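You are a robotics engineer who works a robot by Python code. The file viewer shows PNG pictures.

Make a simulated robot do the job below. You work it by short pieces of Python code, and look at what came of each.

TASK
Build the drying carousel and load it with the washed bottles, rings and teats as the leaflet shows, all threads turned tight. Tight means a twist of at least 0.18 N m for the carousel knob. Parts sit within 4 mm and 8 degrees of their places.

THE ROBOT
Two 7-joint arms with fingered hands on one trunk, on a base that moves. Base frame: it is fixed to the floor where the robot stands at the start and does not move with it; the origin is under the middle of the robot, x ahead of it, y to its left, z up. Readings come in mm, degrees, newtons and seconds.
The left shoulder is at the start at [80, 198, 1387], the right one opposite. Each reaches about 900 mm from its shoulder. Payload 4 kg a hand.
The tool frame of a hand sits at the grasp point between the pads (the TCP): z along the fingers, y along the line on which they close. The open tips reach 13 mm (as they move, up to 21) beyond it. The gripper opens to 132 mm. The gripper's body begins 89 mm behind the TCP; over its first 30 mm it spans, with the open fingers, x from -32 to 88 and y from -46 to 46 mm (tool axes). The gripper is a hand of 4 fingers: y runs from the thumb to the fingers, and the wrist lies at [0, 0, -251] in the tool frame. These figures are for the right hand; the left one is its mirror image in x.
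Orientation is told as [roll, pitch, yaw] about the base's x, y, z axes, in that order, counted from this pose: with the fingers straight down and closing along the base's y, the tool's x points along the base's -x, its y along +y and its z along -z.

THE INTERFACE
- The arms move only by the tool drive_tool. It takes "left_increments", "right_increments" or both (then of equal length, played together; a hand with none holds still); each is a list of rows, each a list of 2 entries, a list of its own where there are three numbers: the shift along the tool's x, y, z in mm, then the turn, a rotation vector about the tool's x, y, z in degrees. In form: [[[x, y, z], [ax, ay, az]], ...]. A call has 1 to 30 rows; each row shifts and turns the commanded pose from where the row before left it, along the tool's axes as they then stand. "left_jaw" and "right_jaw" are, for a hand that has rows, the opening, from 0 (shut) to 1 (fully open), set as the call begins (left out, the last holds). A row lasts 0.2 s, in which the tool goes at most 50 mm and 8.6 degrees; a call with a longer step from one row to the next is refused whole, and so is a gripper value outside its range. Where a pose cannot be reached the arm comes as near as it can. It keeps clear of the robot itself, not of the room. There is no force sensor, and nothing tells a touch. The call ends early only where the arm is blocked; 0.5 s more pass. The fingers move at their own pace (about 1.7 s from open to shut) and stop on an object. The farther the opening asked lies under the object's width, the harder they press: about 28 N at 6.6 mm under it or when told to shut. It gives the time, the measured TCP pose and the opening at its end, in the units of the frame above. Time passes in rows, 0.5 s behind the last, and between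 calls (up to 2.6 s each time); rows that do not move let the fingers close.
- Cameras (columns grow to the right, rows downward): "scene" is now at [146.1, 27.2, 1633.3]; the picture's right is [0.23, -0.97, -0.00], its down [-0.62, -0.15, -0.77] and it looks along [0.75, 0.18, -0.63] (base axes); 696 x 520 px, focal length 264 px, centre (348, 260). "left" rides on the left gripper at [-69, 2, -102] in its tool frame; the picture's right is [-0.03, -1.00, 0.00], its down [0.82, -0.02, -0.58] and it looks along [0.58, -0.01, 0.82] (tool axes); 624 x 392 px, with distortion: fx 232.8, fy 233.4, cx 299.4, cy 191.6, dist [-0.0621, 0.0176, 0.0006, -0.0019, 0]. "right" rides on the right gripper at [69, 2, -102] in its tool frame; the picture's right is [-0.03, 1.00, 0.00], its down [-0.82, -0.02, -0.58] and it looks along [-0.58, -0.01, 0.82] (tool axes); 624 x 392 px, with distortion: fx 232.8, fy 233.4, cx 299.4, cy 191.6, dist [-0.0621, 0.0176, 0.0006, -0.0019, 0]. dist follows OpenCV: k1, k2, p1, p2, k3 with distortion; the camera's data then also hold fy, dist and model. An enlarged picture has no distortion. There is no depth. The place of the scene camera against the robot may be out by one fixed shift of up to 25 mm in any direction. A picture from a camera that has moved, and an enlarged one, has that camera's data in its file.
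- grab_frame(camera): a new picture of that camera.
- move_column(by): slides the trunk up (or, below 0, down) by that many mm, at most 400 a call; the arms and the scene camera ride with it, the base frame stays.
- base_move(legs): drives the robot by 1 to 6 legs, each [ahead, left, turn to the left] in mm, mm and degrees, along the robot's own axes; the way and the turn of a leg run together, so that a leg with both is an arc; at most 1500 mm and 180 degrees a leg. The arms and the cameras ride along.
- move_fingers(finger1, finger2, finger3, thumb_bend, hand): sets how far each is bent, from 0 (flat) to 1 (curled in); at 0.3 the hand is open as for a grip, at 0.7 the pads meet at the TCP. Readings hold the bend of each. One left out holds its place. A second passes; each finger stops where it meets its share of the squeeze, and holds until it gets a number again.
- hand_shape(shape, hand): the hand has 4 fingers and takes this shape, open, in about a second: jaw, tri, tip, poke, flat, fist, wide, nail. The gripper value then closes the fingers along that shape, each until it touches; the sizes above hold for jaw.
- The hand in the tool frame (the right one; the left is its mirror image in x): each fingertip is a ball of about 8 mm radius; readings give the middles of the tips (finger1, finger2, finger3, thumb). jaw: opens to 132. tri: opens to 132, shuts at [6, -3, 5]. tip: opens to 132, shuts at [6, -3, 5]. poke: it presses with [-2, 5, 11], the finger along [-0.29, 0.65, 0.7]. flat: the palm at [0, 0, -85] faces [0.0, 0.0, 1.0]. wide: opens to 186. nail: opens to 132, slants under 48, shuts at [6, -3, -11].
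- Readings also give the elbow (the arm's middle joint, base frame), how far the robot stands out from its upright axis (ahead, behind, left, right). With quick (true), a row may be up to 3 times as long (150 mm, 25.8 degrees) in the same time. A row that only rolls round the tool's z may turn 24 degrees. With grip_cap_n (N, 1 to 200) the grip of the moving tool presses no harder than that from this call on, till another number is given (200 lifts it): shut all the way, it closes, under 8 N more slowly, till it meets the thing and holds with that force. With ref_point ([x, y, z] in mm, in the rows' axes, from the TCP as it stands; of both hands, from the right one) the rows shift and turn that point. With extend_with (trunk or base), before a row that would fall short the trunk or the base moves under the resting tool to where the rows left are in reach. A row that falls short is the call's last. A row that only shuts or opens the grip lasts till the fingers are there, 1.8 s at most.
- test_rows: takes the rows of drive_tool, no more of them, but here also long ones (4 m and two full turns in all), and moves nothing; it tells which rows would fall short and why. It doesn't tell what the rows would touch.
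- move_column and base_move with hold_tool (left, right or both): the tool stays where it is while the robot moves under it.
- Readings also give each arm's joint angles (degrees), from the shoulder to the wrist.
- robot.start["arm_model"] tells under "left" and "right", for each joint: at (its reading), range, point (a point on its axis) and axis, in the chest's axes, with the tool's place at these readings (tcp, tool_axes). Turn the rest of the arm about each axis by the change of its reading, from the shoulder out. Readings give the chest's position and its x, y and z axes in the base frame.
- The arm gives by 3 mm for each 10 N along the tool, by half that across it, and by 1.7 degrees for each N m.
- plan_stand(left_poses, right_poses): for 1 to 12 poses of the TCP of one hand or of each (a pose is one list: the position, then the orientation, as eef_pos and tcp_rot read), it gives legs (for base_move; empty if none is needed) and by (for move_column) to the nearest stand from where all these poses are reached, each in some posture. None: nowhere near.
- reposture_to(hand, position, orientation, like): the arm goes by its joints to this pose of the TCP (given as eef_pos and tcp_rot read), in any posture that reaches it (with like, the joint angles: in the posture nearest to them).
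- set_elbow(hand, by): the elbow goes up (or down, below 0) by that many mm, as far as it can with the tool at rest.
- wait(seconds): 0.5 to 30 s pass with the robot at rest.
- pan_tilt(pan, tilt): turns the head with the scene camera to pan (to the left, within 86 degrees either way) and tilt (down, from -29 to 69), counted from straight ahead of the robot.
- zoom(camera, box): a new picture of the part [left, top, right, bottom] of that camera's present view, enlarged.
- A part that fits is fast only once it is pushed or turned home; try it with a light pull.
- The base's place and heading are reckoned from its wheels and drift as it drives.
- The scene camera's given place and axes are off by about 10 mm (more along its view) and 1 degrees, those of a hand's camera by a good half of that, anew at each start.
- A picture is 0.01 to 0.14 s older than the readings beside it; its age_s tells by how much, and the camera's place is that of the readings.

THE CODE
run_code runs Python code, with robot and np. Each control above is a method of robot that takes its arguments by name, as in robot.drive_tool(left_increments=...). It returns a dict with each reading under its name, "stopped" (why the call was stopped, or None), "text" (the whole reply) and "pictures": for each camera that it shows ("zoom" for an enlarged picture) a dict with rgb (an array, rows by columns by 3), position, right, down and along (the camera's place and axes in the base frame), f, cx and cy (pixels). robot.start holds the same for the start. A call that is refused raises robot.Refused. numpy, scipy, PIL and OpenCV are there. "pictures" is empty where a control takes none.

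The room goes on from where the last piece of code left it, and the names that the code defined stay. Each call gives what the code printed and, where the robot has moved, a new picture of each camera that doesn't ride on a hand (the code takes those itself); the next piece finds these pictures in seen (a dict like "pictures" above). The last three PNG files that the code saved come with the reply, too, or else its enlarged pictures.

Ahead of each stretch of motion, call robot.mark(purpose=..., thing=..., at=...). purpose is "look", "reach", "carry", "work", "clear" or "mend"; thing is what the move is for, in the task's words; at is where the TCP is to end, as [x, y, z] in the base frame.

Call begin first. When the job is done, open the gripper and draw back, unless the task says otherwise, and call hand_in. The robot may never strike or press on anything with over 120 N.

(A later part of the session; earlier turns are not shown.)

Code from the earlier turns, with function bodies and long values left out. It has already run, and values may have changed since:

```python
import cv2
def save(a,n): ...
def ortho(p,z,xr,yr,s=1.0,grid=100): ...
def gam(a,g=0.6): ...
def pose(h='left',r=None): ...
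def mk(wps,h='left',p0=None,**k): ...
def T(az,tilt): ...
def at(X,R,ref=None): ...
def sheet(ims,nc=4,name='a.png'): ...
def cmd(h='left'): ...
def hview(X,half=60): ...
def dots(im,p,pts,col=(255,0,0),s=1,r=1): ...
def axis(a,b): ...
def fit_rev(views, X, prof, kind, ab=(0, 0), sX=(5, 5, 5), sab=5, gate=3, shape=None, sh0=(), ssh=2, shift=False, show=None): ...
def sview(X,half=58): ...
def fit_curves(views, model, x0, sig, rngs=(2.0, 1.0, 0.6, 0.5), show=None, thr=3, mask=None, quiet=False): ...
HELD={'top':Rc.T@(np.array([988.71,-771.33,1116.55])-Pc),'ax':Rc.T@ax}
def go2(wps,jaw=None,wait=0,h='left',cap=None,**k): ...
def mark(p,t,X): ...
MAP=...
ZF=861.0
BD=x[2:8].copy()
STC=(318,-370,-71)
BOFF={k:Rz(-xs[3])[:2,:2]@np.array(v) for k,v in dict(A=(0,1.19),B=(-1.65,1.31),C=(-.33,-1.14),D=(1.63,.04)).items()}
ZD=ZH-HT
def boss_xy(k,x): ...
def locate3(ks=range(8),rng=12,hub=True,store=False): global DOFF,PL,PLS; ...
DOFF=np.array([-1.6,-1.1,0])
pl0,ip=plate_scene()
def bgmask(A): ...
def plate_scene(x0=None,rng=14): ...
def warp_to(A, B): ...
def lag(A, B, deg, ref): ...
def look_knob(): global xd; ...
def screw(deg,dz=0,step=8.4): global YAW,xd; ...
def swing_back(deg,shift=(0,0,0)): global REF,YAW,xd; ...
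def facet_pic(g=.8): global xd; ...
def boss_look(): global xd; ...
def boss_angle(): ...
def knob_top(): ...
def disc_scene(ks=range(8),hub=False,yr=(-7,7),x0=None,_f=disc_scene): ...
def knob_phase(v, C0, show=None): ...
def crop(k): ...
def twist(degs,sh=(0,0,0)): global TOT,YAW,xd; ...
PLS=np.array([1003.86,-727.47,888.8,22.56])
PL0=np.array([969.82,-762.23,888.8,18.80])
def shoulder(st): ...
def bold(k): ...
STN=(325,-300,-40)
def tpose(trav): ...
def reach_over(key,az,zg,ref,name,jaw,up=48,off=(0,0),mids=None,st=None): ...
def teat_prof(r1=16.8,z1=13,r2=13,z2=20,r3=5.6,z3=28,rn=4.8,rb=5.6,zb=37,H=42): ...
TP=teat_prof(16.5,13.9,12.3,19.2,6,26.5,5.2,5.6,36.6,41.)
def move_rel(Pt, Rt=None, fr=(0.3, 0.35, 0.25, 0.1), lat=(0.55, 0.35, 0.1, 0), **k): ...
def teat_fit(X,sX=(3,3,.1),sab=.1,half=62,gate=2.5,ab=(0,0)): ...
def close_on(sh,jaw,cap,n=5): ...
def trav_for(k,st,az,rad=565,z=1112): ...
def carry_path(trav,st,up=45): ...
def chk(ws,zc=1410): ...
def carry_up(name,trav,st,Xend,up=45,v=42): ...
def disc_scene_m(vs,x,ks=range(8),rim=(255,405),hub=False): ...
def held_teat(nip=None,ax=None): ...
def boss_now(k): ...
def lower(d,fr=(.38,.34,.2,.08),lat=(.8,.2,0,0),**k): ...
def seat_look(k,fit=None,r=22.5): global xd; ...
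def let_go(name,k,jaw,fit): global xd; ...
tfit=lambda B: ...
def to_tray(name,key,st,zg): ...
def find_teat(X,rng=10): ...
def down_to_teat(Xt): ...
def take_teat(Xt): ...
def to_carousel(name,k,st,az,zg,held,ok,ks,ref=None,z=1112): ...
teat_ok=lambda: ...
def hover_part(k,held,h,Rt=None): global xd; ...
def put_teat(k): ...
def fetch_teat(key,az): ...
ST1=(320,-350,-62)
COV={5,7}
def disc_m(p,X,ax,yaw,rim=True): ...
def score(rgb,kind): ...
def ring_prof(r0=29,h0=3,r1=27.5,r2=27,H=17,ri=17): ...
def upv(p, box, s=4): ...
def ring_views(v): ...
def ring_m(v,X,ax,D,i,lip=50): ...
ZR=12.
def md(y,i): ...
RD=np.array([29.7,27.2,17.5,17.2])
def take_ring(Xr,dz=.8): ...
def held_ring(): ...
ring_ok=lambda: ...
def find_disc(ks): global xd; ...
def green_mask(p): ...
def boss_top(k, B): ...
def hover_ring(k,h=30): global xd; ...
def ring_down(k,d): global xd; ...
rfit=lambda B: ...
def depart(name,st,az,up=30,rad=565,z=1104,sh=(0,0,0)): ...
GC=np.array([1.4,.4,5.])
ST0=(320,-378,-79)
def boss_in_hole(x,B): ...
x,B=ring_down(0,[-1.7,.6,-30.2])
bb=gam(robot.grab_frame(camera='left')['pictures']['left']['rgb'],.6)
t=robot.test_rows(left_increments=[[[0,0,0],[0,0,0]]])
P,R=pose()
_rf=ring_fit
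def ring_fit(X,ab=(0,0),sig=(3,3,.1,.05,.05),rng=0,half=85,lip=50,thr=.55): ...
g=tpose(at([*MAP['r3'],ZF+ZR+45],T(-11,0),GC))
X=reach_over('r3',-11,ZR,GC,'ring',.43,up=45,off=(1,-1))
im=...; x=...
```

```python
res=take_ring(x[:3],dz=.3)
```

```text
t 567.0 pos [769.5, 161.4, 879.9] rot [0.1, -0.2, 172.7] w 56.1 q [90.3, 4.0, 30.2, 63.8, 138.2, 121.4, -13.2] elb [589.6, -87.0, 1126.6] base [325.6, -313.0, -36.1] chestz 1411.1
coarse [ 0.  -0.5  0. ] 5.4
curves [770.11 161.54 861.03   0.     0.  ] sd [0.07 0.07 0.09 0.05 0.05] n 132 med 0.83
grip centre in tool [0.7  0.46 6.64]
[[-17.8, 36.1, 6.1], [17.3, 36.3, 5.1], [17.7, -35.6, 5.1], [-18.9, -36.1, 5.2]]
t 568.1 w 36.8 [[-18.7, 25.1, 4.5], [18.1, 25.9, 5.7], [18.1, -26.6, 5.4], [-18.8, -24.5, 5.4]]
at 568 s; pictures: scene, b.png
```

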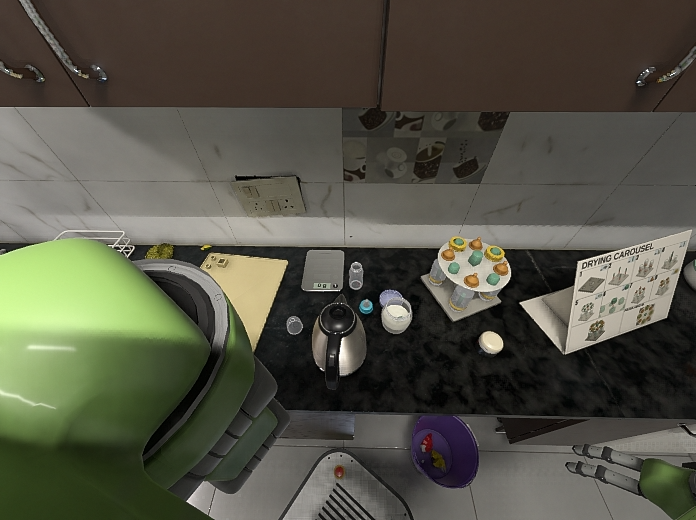

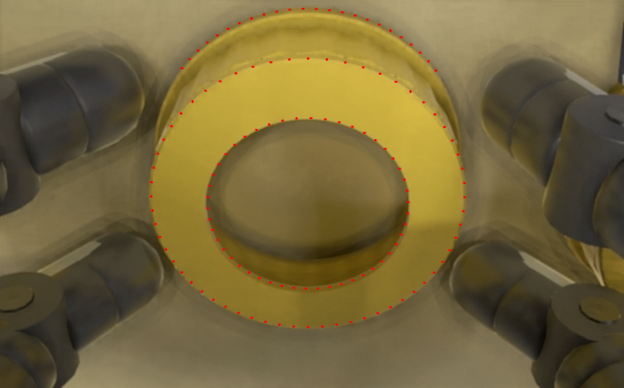

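```python
COV={1,3,5,7}; PLS_prev=PLS.copy()
to_carousel('ring',4,STC,PL0[3]-90,ZR,held_ring,ring_ok,(0,2,4),ref=GC,z=1100); print(PLS-PLS_prev)
```

```text
coarse [ 2. -1.  0.] 2.78
curves [772.84 161.95 862.76   0.5    0.45] sd [0.18 0.17 0.26 0.32 0.56] n 116 med 0.48
grip centre in tool [ 3.43 -0.13  3.88]
base in tool [ 3.35 -0.01 15.88] tilt [0.5  0.45]
kettle [146, 147, 139, 121, 106, 89, 74, 64, 60, 60, 71, 83, 89] ik 0.0 q6 163.0 end q [23.0, 27.0, 45.0, 45.0, 109.0, 160.0, -4.0] elbow z 1244.0
wall 131 cab 45
rows 18 err [-1.57  0.21  1.9 ] [-0.22  0.04 -0.2 ]
t 572.9 pos [1025.7, -324.2, 1101.9] rot [0.2, 0.1, 143.5] w 35.7 q [22.4, 24.0, 46.9, 45.7, 111.5, 158.0, -1.5] elb [743.0, -253.4, 1249.7] base [325.6, -313.0, -36.1] chestz 1424.2
[[-18.7, 25.1, 4.5], [18.1, 25.9, 5.7], [18.1, -26.6, 5.4], [-18.8, -24.5, 5.4]]
coarse [-0.5  0.5  0. ] 4.71
curves [1028.64 -325.49 1084.22    0.2    -0.03] sd [0.26 0.36 0.45 0.56 0.81] n 58 med 0.62
grip centre in tool [ 3.54 -0.04  3.98]
base in tool [ 3.5  -0.05 15.98] tilt [ 0.2  -0.03]
[[19.4, -27.9, -15.64], [32.3, -11.3, -15.64]] took 2.8999999999999773
t 575.8 pos [916.9, -752.6, 1100.9] rot [0.1, 0.1, 112.0] w 35.5 q [22.5, 23.9, 47.1, 45.6, 111.4, 158.1, -1.7] elb [712.9, -543.4, 1248.9] base [327.7, -375.3, -67.5] chestz 1424.2
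curves [ 999.84 -731.48   22.32] sd [0.25 0.24 0.21] n 60 med 0.49
coarse [0. 0. 0.] 2.77 PLS [1001.53 -730.57  888.8    22.42]
curves [1002.78 -730.38 1037.56   -0.18   -0.28   22.88] sd [0.46 0.26 0.63 0.14 0.15 0.24] n 45 med 0.41
[-0.69 -0.36  0.   -0.  ]
at 576 s; pictures: scene, a.png
```

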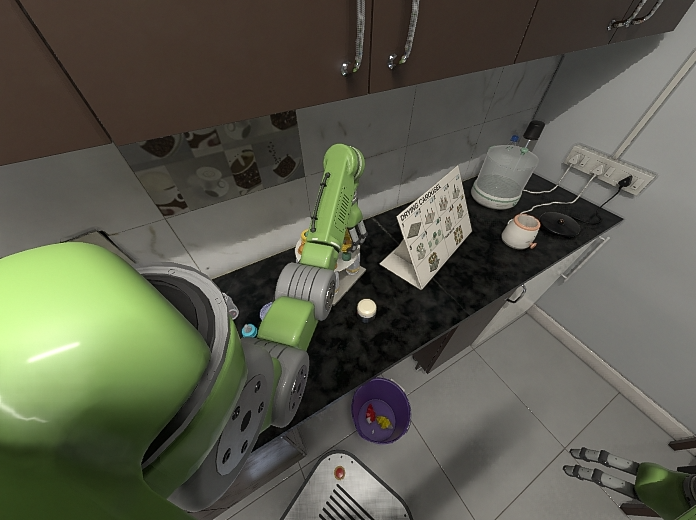

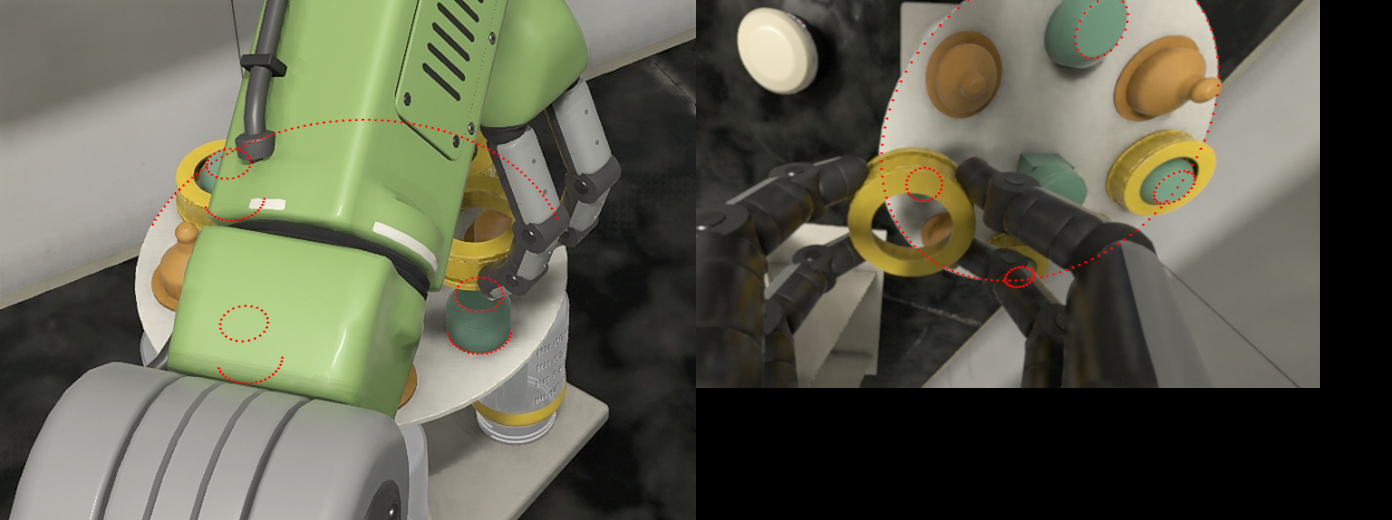

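```python
x,B=hover_ring(4); y,im=boss_in_hole(x,B); save(im,'b.png')
```

```text
coarse [ 0.  -0.5  0. ] 4.87
curves [ 917.83 -756.32 1085.95    0.16    0.24] sd [0.21 0.24 0.34 0.64 0.47] n 68 med 0.37
grip centre in tool [3.7  0.03 4.38]
base in tool [ 3.71  0.05 16.38] tilt [0.16 0.24]
[ 928.42 -761.47 1013.08] [ 10.33  -5.32 -42.15] turn 0.8
rows 4 err [-0.64  0.77 -0.8 ] [-0.04  0.09 -0.3 ]
t 577.1 pos [926.8, -758.1, 1058.3] rot [0.1, 0.0, 112.4] w 35.5 q [22.8, 28.1, 33.1, 51.6, 120.0, 148.1, 7.1] elb [716.8, -548.0, 1226.0] base [327.7, -375.2, -67.5] chestz 1424.2
coarse [ 0.  -0.5  0. ] 5.03
curves [ 928.14 -762.68 1041.91   -0.13    0.07] sd [0.26 0.32 0.41 0.78 0.59] n 54 med 0.51
grip centre in tool [3.74 0.09 4.45]
base in tool [ 3.77  0.02 16.45] tilt [-0.13  0.07]
curves [1002.41 -731.7  1037.3    -0.17   -0.28   22.63] sd [0.56 0.28 0.53 0.1  0.1  0.27] n 34 med 0.64
part - boss [ 0.18 -0.1  28.83]
curves [ 928.49 -763.8 ] sd [0.08 0.09] n 58 med 0.25
boss seen - model [ 0.53 -1.22] ring - boss [-0.35  1.12]
at 577 s; pictures: scene, a.png, b.png
```

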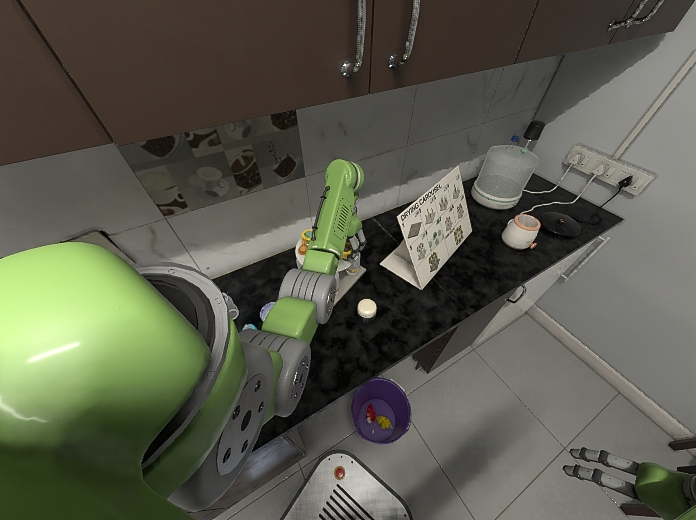

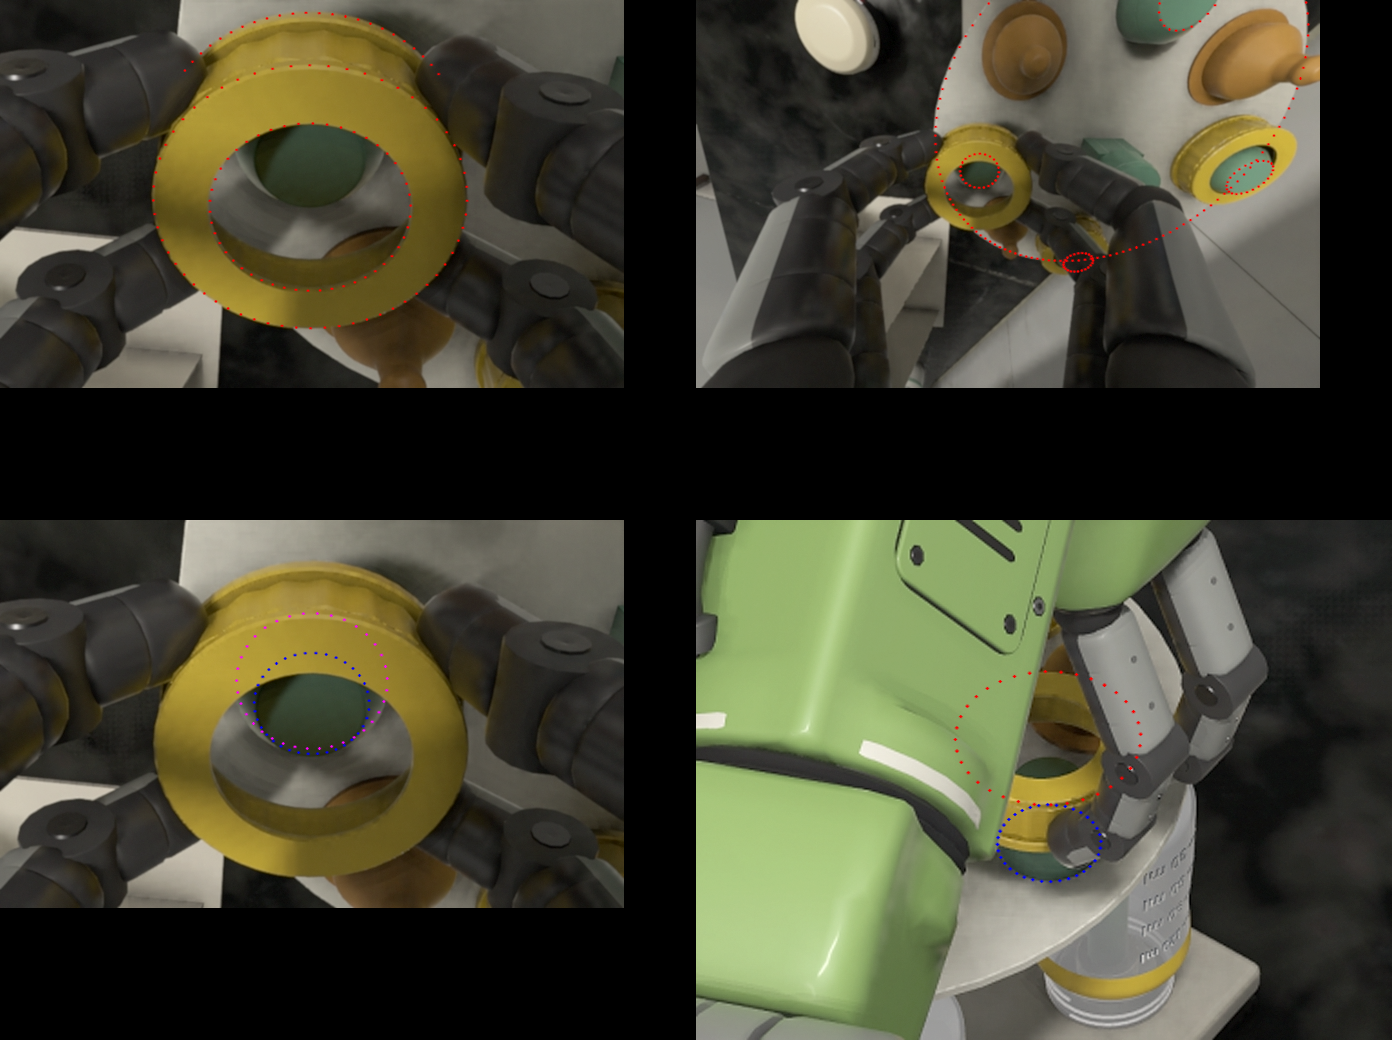

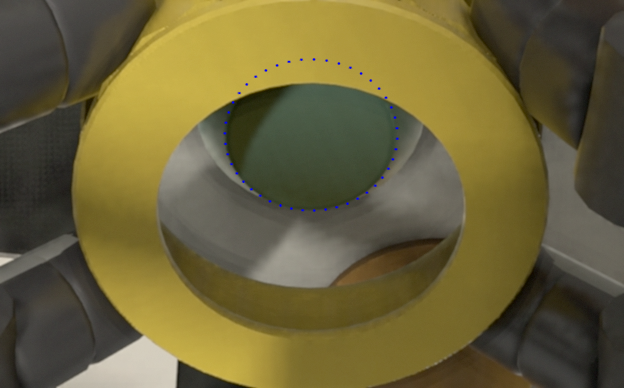

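```python
x,B=ring_down(4,[.1,-.5,-27.7])
if x[2]-B[2]<4 and np.linalg.norm((x[:3]-B)[:2])<3: x=let_go('ring',4,.41,rfit)
```

```text
t 578.6 pos [926.5, -758.6, 1032.1] rot [0.1, 0.1, 112.4] w 35.5 q [22.8, 29.1, 27.1, 54.7, 123.4, 143.9, 10.5] elb [715.9, -546.4, 1209.0] base [327.7, -375.3, -67.5] chestz 1419.0
coarse [0.5 0.  0. ] 5.7
curves [ 929.   -762.14 1014.98   -0.33   -0.27] sd [0.42 0.68 0.94 1.18 0.82] n 34 med 0.15
grip centre in tool [ 3.43 -0.06  3.68]
base in tool [ 3.39 -0.18 15.68] tilt [-0.33 -0.27]
curves [1002.93 -731.83 1037.76   -0.15   -0.28   22.73] sd [0.4  0.26 0.34 0.09 0.1  0.23] n 40 med 0.55
part - boss [0.48 0.65 1.9 ] cmd-meas [ 0.25 -0.4  -0.3 ] disc z 1012.7608535754116
grip 579.8 54.6 [[-17.9, 35.6, 4.7], [17.9, 34.5, 4.7], [18.1, -34.4, 5.5], [-17.9, -35.3, 5.1]]
coarse [0. 0. 0.] 5.49
curves [ 928.94 -762.39 1012.93   -0.26   -0.59] sd [0.29 0.55 0.8  0.9  0.67] n 41 med 0.26
grip centre in tool [3.88 0.05 5.7 ]
curves [1002.92 -731.76 1037.74   -0.15   -0.28   22.73] sd [0.37 0.23 0.31 0.09 0.1  0.21] n 43 med 0.47
part - boss [ 0.43  0.34 -0.15] disc z 1012.7428393380799 tilt [-0.26 -0.59]
at 580 s; pictures: scene, a.png
```

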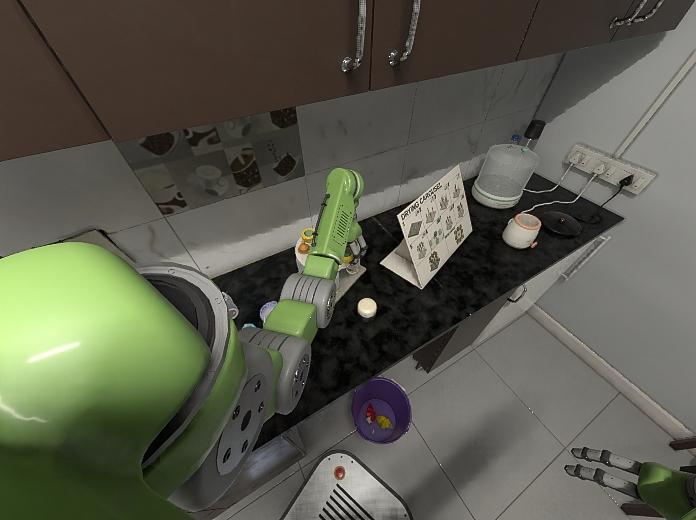

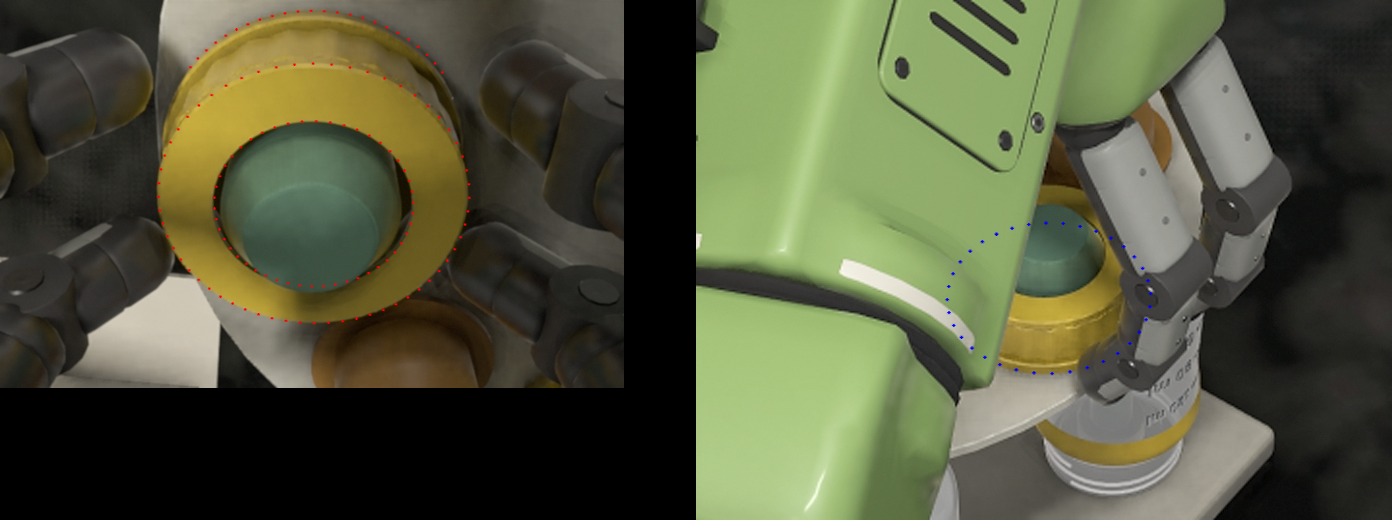

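```python
depart('ring',STC,-62,up=58,z=1100,sh=(1.5,0,0))
to_tray('ring','r1',STN,ZR)
g=tpose(at([*MAP['r1'],ZF+ZR+45],T(-11,0),GC)); chk([(g[0]+[22,-55,38],g[1]),g])
X=reach_over('r1',-11,ZR,GC,'ring',.39,up=45,off=(1,-1))
if X is not None:
    x,im,v=ring_fit(X,rng=9); v2=hview(X+[0,10,6],125); sheet([im,gam(v2['rgb'],.8)],2); save(gam(ortho(v2,867,(x[0]-60,x[0]+60),(x[1]-60,x[1]+70),5,10),.8),'b.png')
```

```text
rows 6 err [ 1.7 -0.3  0.1] [-0.03 -0.14  0.28]
t 581.4 pos [928.1, -758.7, 1100.1] rot [-0.1, 0.1, 121.9] w 54.6 q [22.5, 28.6, 39.5, 48.9, 110.0, 159.1, 7.2] elb [719.4, -552.2, 1246.2] base [327.7, -375.3, -67.5] chestz 1421.6
wall 121 cab 42
[[-31.0, 11.8, 15.56], [-18.1, 28.1, 15.56]] took 2.300000000000068
t 583.7 pos [1038.2, -336.7, 1100.5] rot [-0.3, 0.1, 152.9] w 54.6 q [22.5, 28.8, 39.3, 48.9, 110.2, 159.0, 7.2] elb [756.9, -262.8, 1246.3] base [331.5, -308.0, -36.4] chestz 1423.6
kettle [89, 80, 66, 60, 66, 76, 90, 105, 122, 145, 166, 182, 189] ik 0.0 q6 164.0 end q [95.0, 18.0, 31.0, 49.0, 138.0, 121.0, -18.0] elbow z 1169.0
rows 18 err [-0.46 -1.03 -0.6 ] [-0.14 -0.28 -0.02]
t 588.3 pos [778.3, 238.4, 922.4] rot [0.1, 0.3, 172.6] w 52.2 q [95.7, 20.5, 25.4, 51.0, 139.6, 119.5, -17.2] elb [621.3, -26.4, 1177.3] base [331.6, -307.8, -36.4] chestz 1421.7
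coarse [ 1.5 -0.5  0. ] 5.86
curves [781.71 238.3  861.02  -0.     0.  ] sd [0.09 0.09 0.1  0.05 0.05] n 70 med 0.57
grip centre in tool [ 3.08  0.26 50.64]
at 588 s; pictures: scene, a.png, b.png
```

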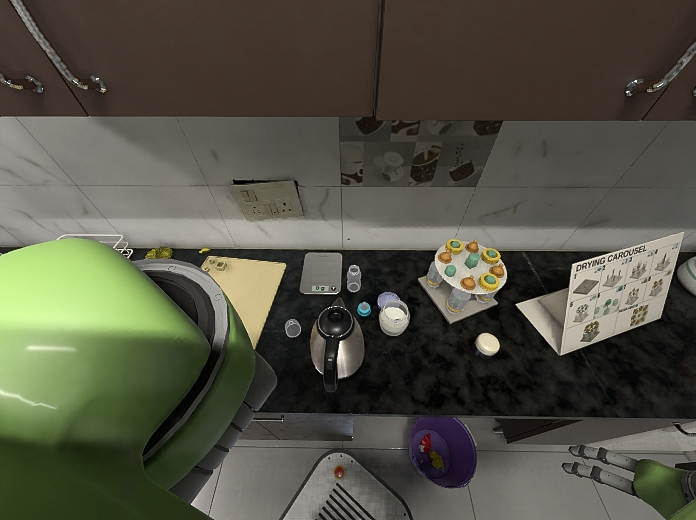

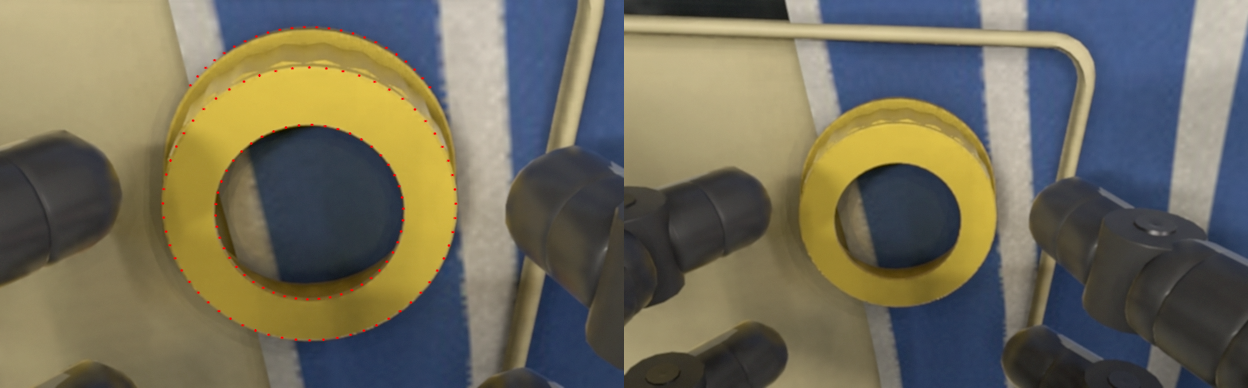

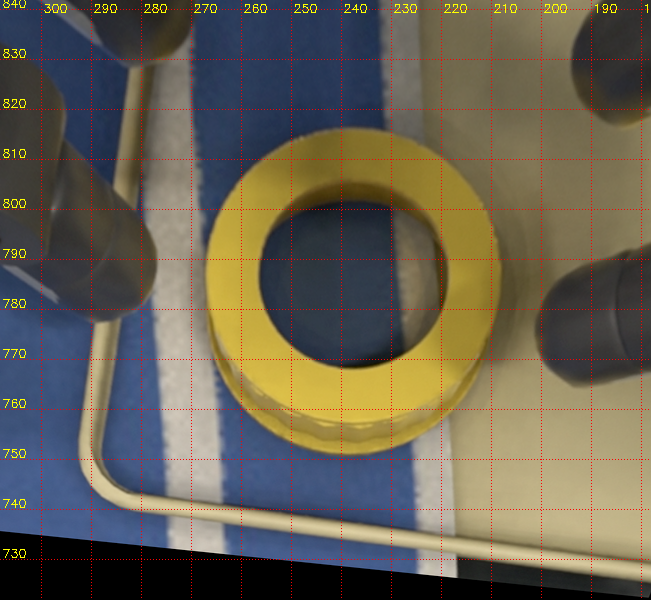

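```python
res=take_ring(x[:3],dz=.3)
```

```text
t 589.5 pos [781.5, 238.4, 878.4] rot [0.3, 0.1, 172.5] w 52.2 q [95.6, 24.6, 17.8, 48.1, 144.4, 110.3, -12.2] elb [622.2, -21.8, 1165.5] base [331.6, -307.8, -36.4] chestz 1417.5
coarse [ 2. -2.  0.] 3.66
curves [783.46 236.12 861.06  -0.01   0.  ] sd [0.13 0.12 0.1  0.05 0.05] n 81 med 1.16
grip centre in tool [2.71 2.61 7.61]
[[-18.3, 34.1, 5.1], [18.1, 33.8, 4.6], [18.1, -33.3, 5.6], [-18.1, -34.1, 4.7]]
t 590.6 w 38.5 [[-18.5, 26.0, 3.8], [18.7, 25.3, 3.8], [17.9, -26.0, 4.0], [-19.4, -26.5, 5.4]]
at 591 s; pictures: scene, b.png
```

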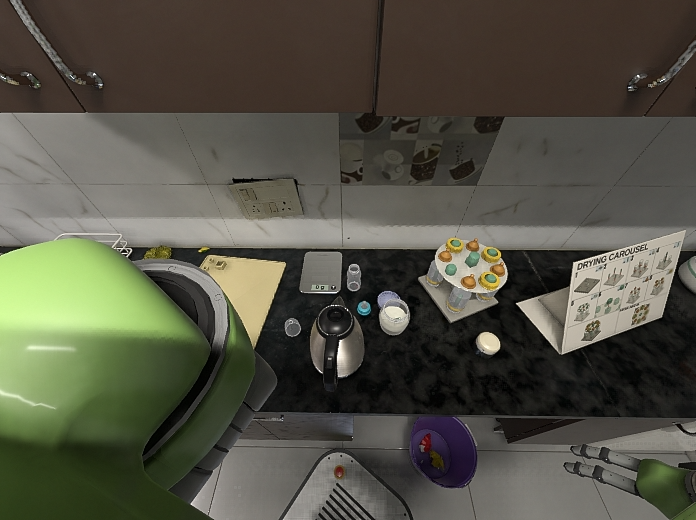

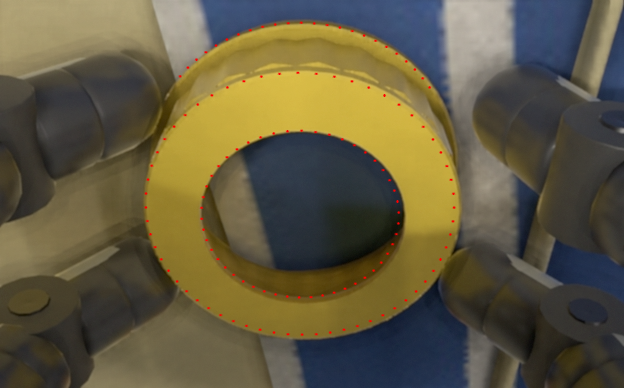

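```python
HELD.update(base=np.array([2.,0,14.5]))
ring_ok=lambda: np.abs(HELD['base']-[1.8,.3,15]).max()<4 and abs(HELD['tax'][2])>np.cos(np.radians(5))
to_carousel('ring',2,ST1,PL0[3],ZR,held_ring,ring_ok,(2,4,6),ref=GC,z=1100)
```

```text
coarse [ 1.  -0.5  0. ] 5.59
curves [785.65 236.27 864.62  -0.46   0.03] sd [0.46 0.24 0.46 0.73 0.77] n 56 med 0.31
grip centre in tool [ 2.47 -0.13  2.78]
base in tool [ 2.55 -0.17 14.78] tilt [-0.46  0.03]
kettle [184, 184, 167, 136, 113, 94, 76, 63, 58, 58, 69, 79, 85] ik 0.0 q6 164.0 end q [21.0, 28.0, 43.0, 47.0, 106.0, 164.0, 76.0] elbow z 1240.0
wall 129 cab 41
rows 20 err [ 1.23 -2.02 -0.8 ] [0.14 0.14 0.  ]
t 595.6 pos [1030.4, -340.4, 1099.2] rot [-0.2, 0.0, -135.6] w 38.2 q [21.6, 27.0, 41.4, 49.8, 105.1, 164.4, 74.5] elb [753.1, -263.9, 1240.6] base [331.6, -307.8, -36.4] chestz 1418.5
[[-17.3, 24.4, 3.8], [18.7, 25.3, 3.8], [18.1, -26.1, 5.6], [-18.0, -26.0, 5.7]]
coarse [-0.5  0.   0. ] 5.22
curves [1031.91 -337.67 1083.69   -0.27   -0.02] sd [0.2  0.26 0.31 0.51 0.59] n 85 med 0.35
grip centre in tool [ 2.8  -0.23  2.91]
base in tool [ 2.84 -0.17 14.91] tilt [-0.27 -0.02]
[[11.3, -25.1, -10.99], [23.2, -12.9, -10.99]] took 2.5
t 598.1 pos [961.2, -656.8, 1099.6] rot [-0.2, 0.1, -158.2] w 37.9 q [21.7, 26.8, 41.8, 49.6, 105.0, 164.6, 74.3] elb [730.1, -479.5, 1240.4] base [327.4, -363.3, -58.9] chestz 1416.7
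curves [ 999.83 -731.48   22.36] sd [0.24 0.17 0.18] n 84 med 0.49
coarse [0. 0. 0.] 3.43 PLS [1001.53 -730.57  888.8    22.45]
curves [1002.94 -728.97 1037.66   -0.18   -0.3    23.23] sd [0.27 0.33 0.56 0.15 0.15 0.24] n 35 med 0.44
at 598 s; pictures: scene, a.png
```

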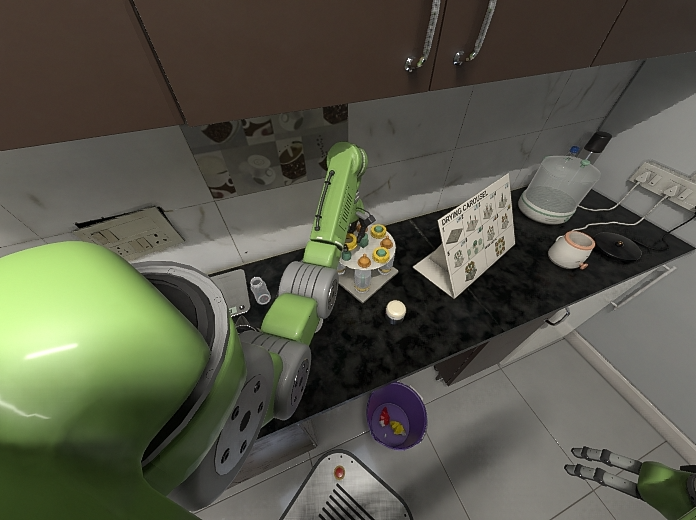

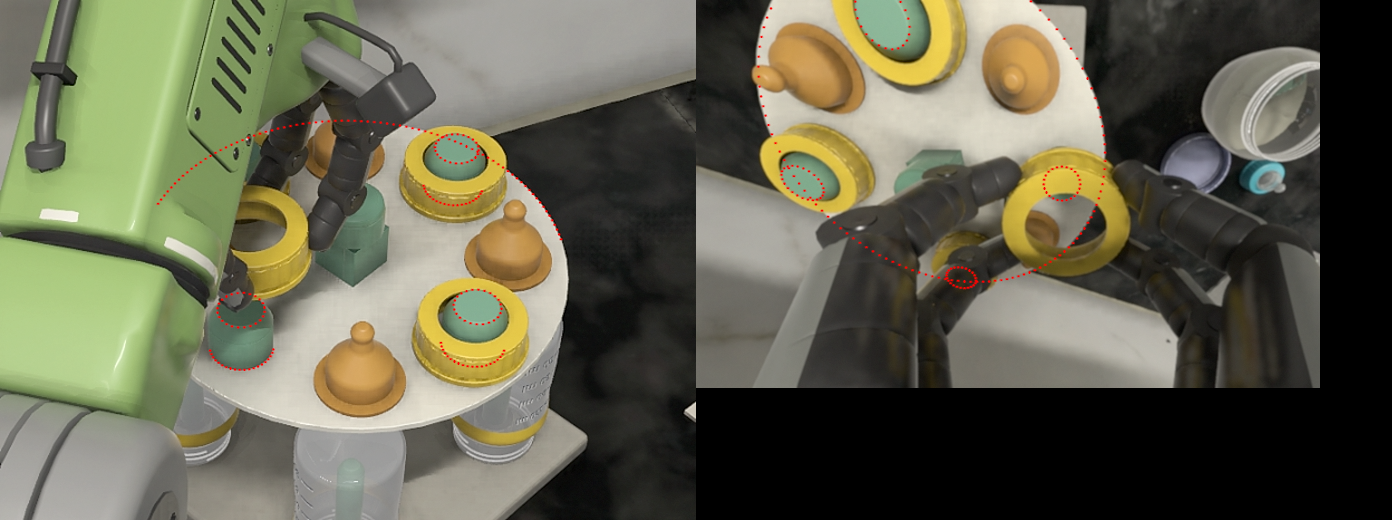

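```python
x,B=hover_ring(2); y,im=boss_in_hole(x,B); save(im,'b.png')
```

```text
coarse [-0.5  0.   0. ] 4.8
curves [ 964.   -655.81 1082.85    0.11    0.71] sd [0.25 0.26 0.43 0.47 0.75] n 71 med 0.62
grip centre in tool [2.99 0.03 4.07]
base in tool [ 2.88  0.22 16.06] tilt [0.11 0.71]
[ 971.53 -654.75 1013.08] [  7.57   1.12 -40.11] turn 1.0
rows 4 err [-0.62  0.67 -1.99] [-0.3   0.2   0.26]
t 599.4 pos [969.1, -653.9, 1058.4] rot [0.2, -0.3, -156.8] w 37.5 q [22.4, 30.6, 26.3, 58.8, 113.7, 155.5, 83.3] elb [737.1, -479.2, 1209.5] base [327.4, -363.1, -58.9] chestz 1418.5
coarse [0. 0. 0.] 5.24
curves [ 971.36 -653.24 1042.98    0.2     1.16] sd [0.23 0.26 0.47 0.44 0.85] n 53 med 0.3
grip centre in tool [2.94 0.1  3.71]
base in tool [ 2.86  0.28 15.71] tilt [0.2  1.16]
curves [1002.34 -729.3  1037.54   -0.17   -0.3    23.25] sd [0.31 0.41 0.43 0.1  0.1  0.31] n 30 med 0.47
part - boss [ 0.45  1.84 29.9 ]
curves [ 971.03 -655.33] sd [0.1  0.09] n 49 med 0.26
boss seen - model [ 0.12 -0.25] ring - boss [0.34 2.1 ]
at 599 s; pictures: scene, a.png, b.png
```

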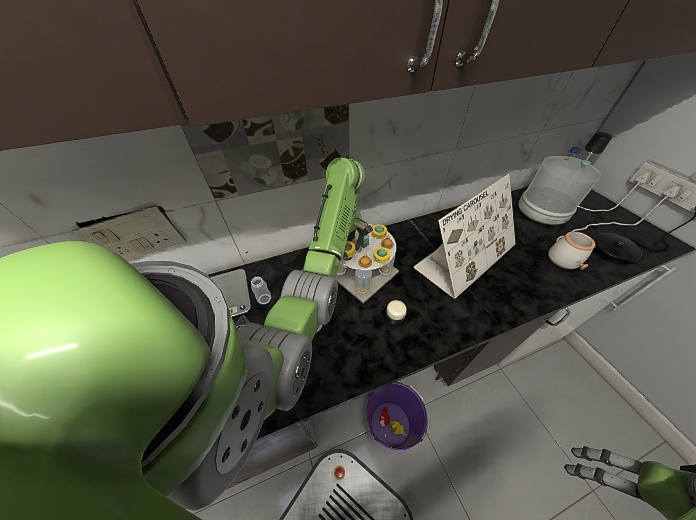

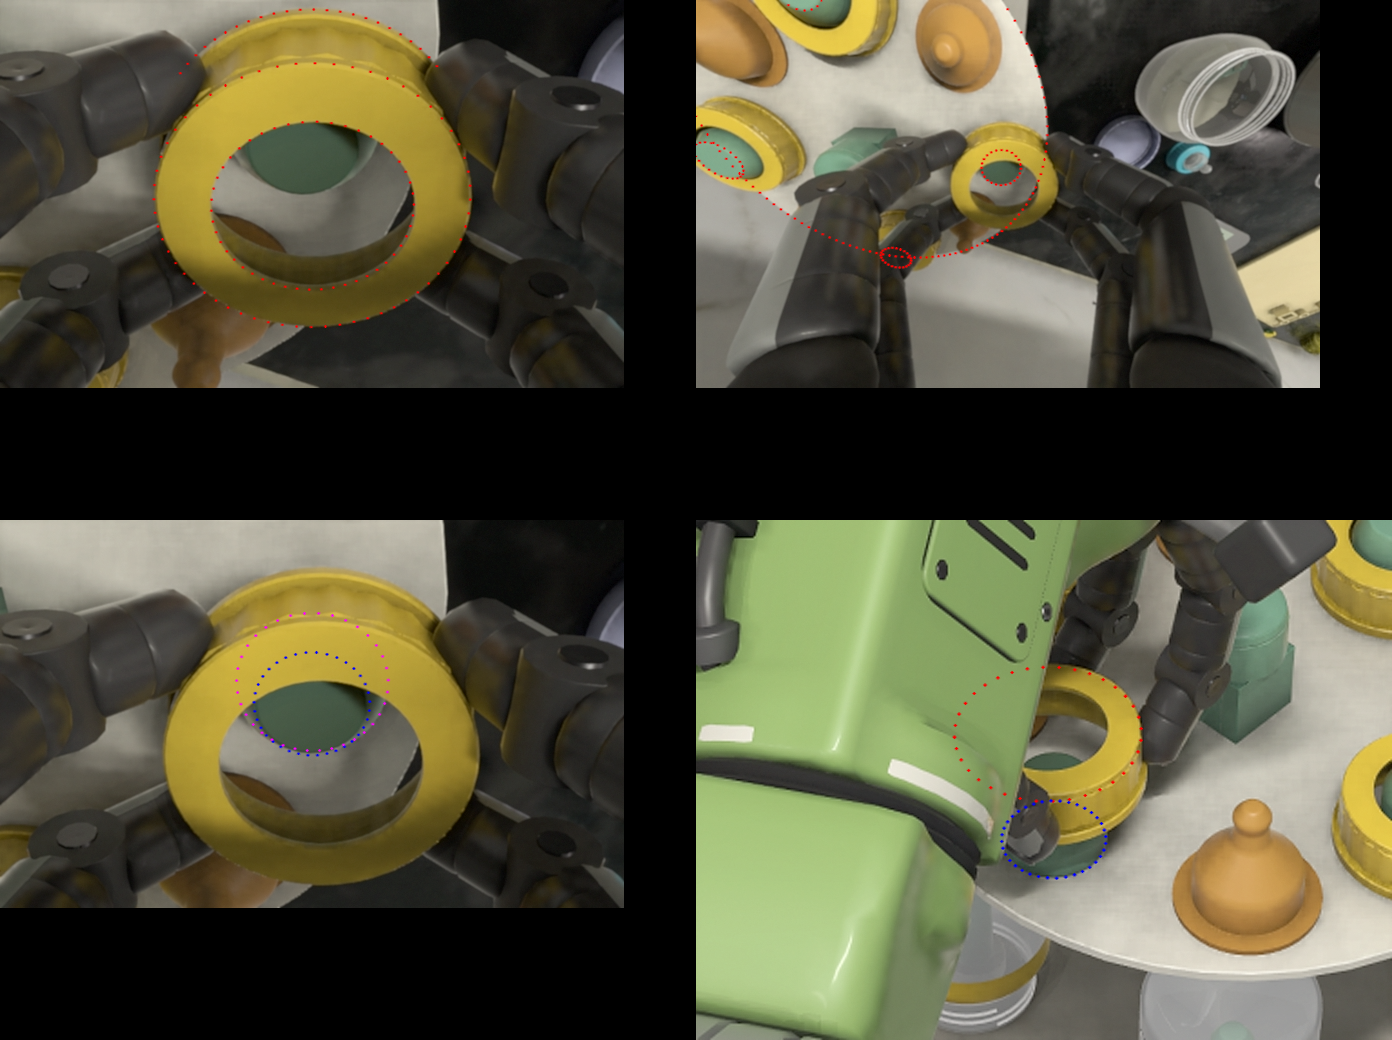

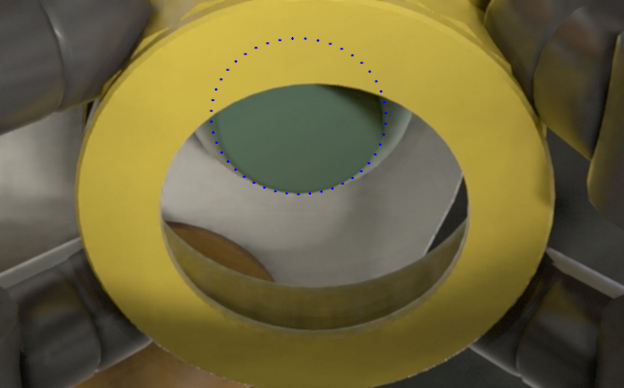

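```python
x,B=ring_down(2,[-.35,-1.9,-28.8])
if x[2]-B[2]<4 and np.linalg.norm((x[:3]-B)[:2])<3: x=let_go('ring',2,.41,rfit)
```

```text
t 600.9 pos [969.0, -657.0, 1029.2] rot [0.2, -0.3, -156.9] w 37.5 q [22.2, 32.0, 19.1, 61.6, 120.3, 147.7, 90.1] elb [730.3, -477.5, 1196.0] base [327.4, -363.1, -58.9] chestz 1418.5
coarse [0.  0.5 0. ] 5.18
curves [ 970.96 -655.83 1014.      0.43    0.64] sd [0.33 0.31 1.06 0.57 0.92] n 39 med 0.38
grip centre in tool [ 2.84 -0.01  3.56]
base in tool [ 2.75  0.05 15.55] tilt [0.43 0.64]
curves [1002.52 -729.81 1038.05   -0.16   -0.29   22.87] sd [0.3  0.4  0.51 0.1  0.1  0.36] n 25 med 0.47
part - boss [-0.46 -0.38  0.92] cmd-meas [0.45 0.01 2.12] disc z 1013.0469696645023
grip 602.7 55.1 [[-17.2, 35.2, 4.4], [17.6, 35.3, 4.3], [18.2, -35.4, 5.3], [-18.5, -35.4, 5.7]]
coarse [1.  0.5 0. ] 4.86
curves [ 971.89 -655.67 1014.43    0.02    0.36] sd [0.25 0.25 0.63 0.46 0.79] n 55 med 0.54
grip centre in tool [ 2.88 -0.46  5.15]
curves [1003.23 -730.79 1038.62   -0.16   -0.28   22.31] sd [0.36 0.35 0.48 0.1  0.1  0.43] n 26 med 0.49
part - boss [-0.72  0.57  1.35] disc z 1013.6203913393906 tilt [0.02 0.36]
at 603 s; pictures: scene, a.png
```

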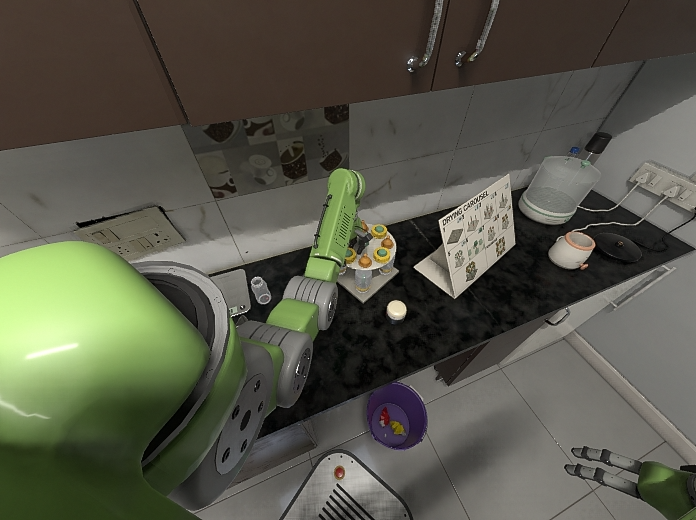

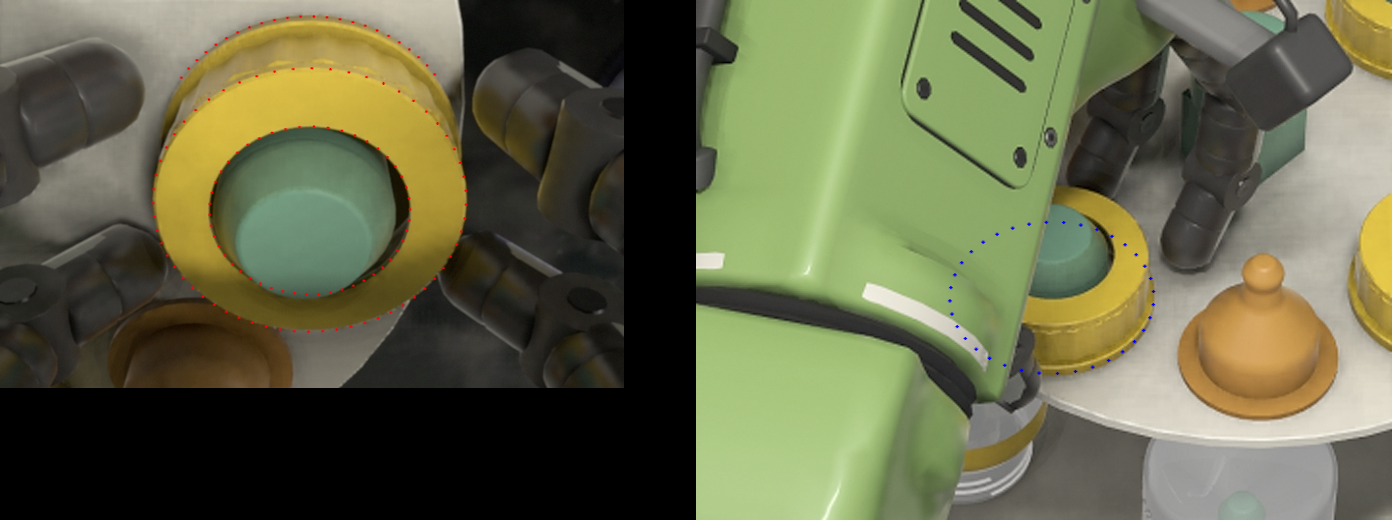

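```python
P,R=pose(); c=cmd(); fin=tpose((np.array([1065,-480,1105.]),T(-92,0)))
ws=[(c+R@[1,0,0]+[0,0,62],R),fin]; chk(ws)
t=robot.test_rows(left_increments=mk(ws,p0=(c,R),start=.3,blend=16,v=44,end=.3)); print('every row is in reach' in t)
if 'every row is in reach' in t:
    mark('clear','ring',fin[0]); go2(ws,start=.3,blend=16,v=44,end=.3)
    vs=sview(np.r_[PLS[:2],965],52); vh=hview(np.r_[PLS[:2],950],85); save(gam(vs['rgb'],.8),'a.png'); save(cv2.resize(gam(vh['rgb'],.7)[::-1,::-1].copy(),None,fx=1.6,fy=1.6,interpolation=cv2.INTER_CUBIC),'b.png')
print(BD)
```

```text
kettle [76, 88, 106, 105, 104, 105, 108, 112, 118, 126, 132, 137, 140] ik 0.0 q6 161.0 end q [47.0, 29.0, 59.0, 20.0, 127.0, 139.0, -39.0] elbow z 1295.0
True
rows 18 err [0.96 0.25 0.4 ] [ 0.29  0.21 -0.05]
t 607.3 pos [1079.5, -442.6, 1105.4] rot [0.2, -0.3, 91.6] w 55.1 q [47.4, 28.7, 55.3, 24.9, 125.7, 140.3, -41.1] elb [783.5, -380.7, 1294.2] base [327.4, -363.1, -58.9] chestz 1424.1
[28.17 23.59 28.11 33.44 28.51 95.43]
at 607 s; pictures: scene, a.png, b.png
```

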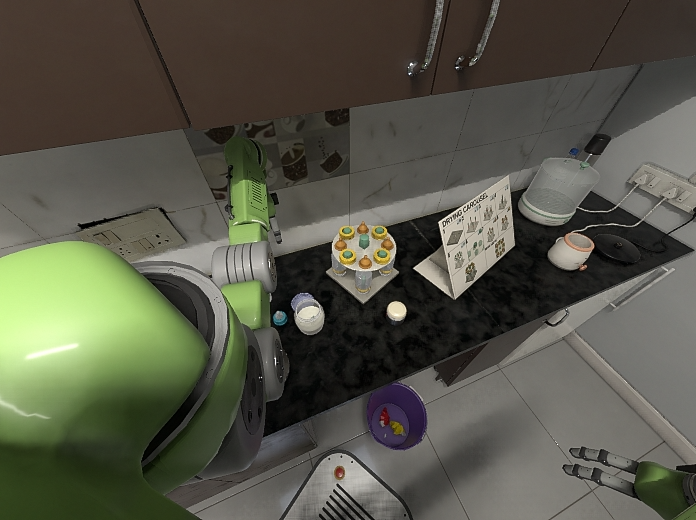

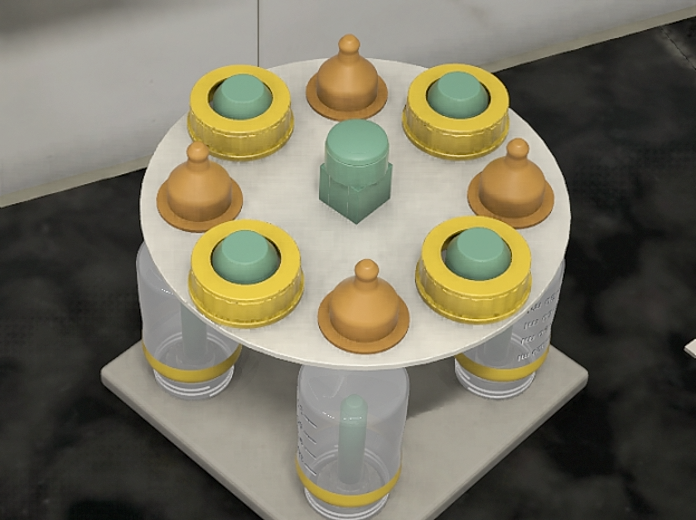

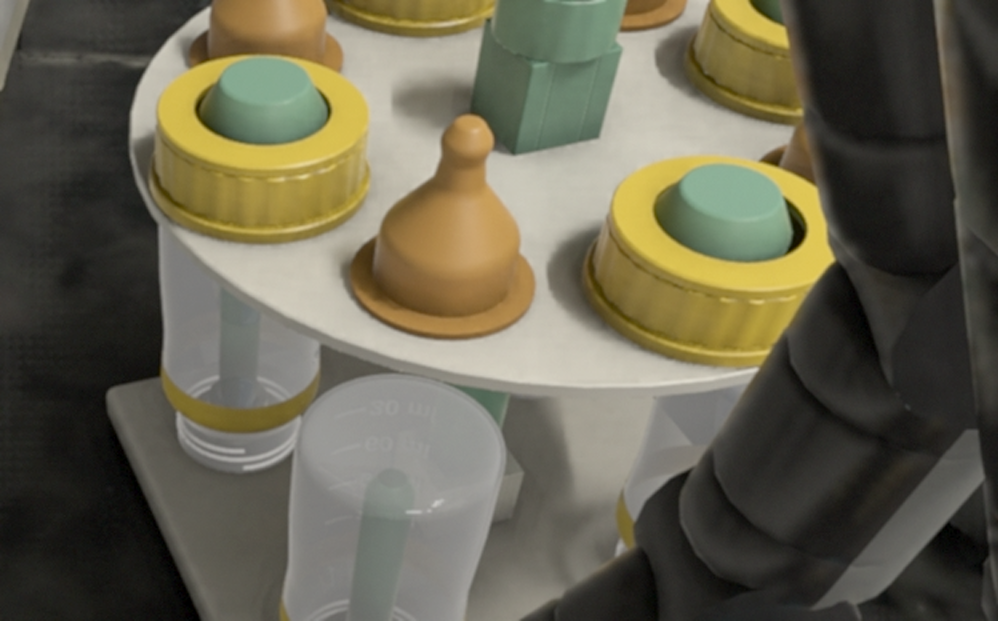

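```python
print(BOFF)
im=locate3(ks=(0,2,4,6),rng=4,hub=False); xs=PLS[[0,1,3]]+DOFF
p,ip=plate_scene(x0=[PLS[0]-.5,PLS[1]-.9,PLS[3]-1.1],rng=5); print('disc - plate',xs-p,' at the start',np.array([993.81,-732.32,23.89])+DOFF-pl0)
ims=[]
for k in range(8):
    B=boss_xy(k,xs)+[0,0,ZD]; v=sview(B+[0,0,15],16)
    if k%2:
        sh=[]; x=fit_rev([v],B,TP,'orange',sX=(3,3,.3),sab=3,gate=2,show=sh); ims.append(sh[0])
    else:
        vv=ring_views(v); md=lambda x,i=0:ring_m(v,x[:3],axis(*x[3:5]),RD,i,70); x=fit_curves(vv,md,np.r_[B,0,0],[3,3,.3,3,3],rngs=(1.5,1,.6),thr=.5,quiet=True)
        im=gam(v['rgb'],.8).copy()
        for i in (0,1):
            for pts,_,_ in md(x,i): dots(im,v,pts,r=.9)
        ims.append(im)
    print(k,'off',(x[:3]-B).round(1),'tilt',x[3:5].round(1))
sheet([cv2.resize(i,None,fx=.5,fy=.5,interpolation=cv2.INTER_AREA) for i in ims],4); save(gam(ip,.8),'b.png')
```

```text
{'A': array([0.47, 1.09]), 'B': array([-1.  ,  1.85]), 'C': array([-0.75, -0.92]), 'D': array([ 1.51, -0.6 ])}
curves [ 999.51 -731.64   22.44] sd [0.2  0.17 0.18] n 79 med 0.45
coarse [0. 0. 0.] 3.85 PLS [1001.21 -730.73  888.8    22.53]
curves [1000.78 -731.71   21.24] sd [0.16 0.26 0.14] n 59 med 0.11
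disc - plate [-1.26  0.07  1.2 ]  at the start [-0.4  -0.36  0.94]
0 off [ 2.3  0.5 -0. ] tilt [ 1.  -0.3]
fit [1029.73 -657.57 1013.03    0.28   -0.1 ] sd [0.34 0.16 0.29 0.67 0.47] n [165] rms 0.1
1 off [-0.7 -0.4 -0. ] tilt [ 0.3 -0.1]
2 off [-0.1 -0.3 -0. ] tilt [ 1.2 -0.3]
fit [ 923.97 -700.35 1012.98    0.05   -0.03] sd [0.29 0.18 0.29 0.57 0.41] n [201] rms 0.14
3 off [-1.1  0.4 -0.1] tilt [ 0. -0.]
4 off [ 1.   0.6 -0. ] tilt [ 1.1 -0.4]
fit [ 967.96 -805.64 1013.02   -0.48    0.29] sd [0.31 0.23 0.29 0.39 0.4 ] n [172] rms 0.13
5 off [-0.6  0.4 -0.1] tilt [-0.5  0.3]
6 off [ 0.5 -0.5 -0. ] tilt [ 0.9 -0.5]
fit [1073.62 -762.22 1013.01   -0.2     0.09] sd [0.34 0.2  0.28 0.61 0.43] n [173] rms 0.12
7 off [-0.3  0.3 -0.1] tilt [-0.2  0.1]
at 607 s; pictures: a.png, b.png
```

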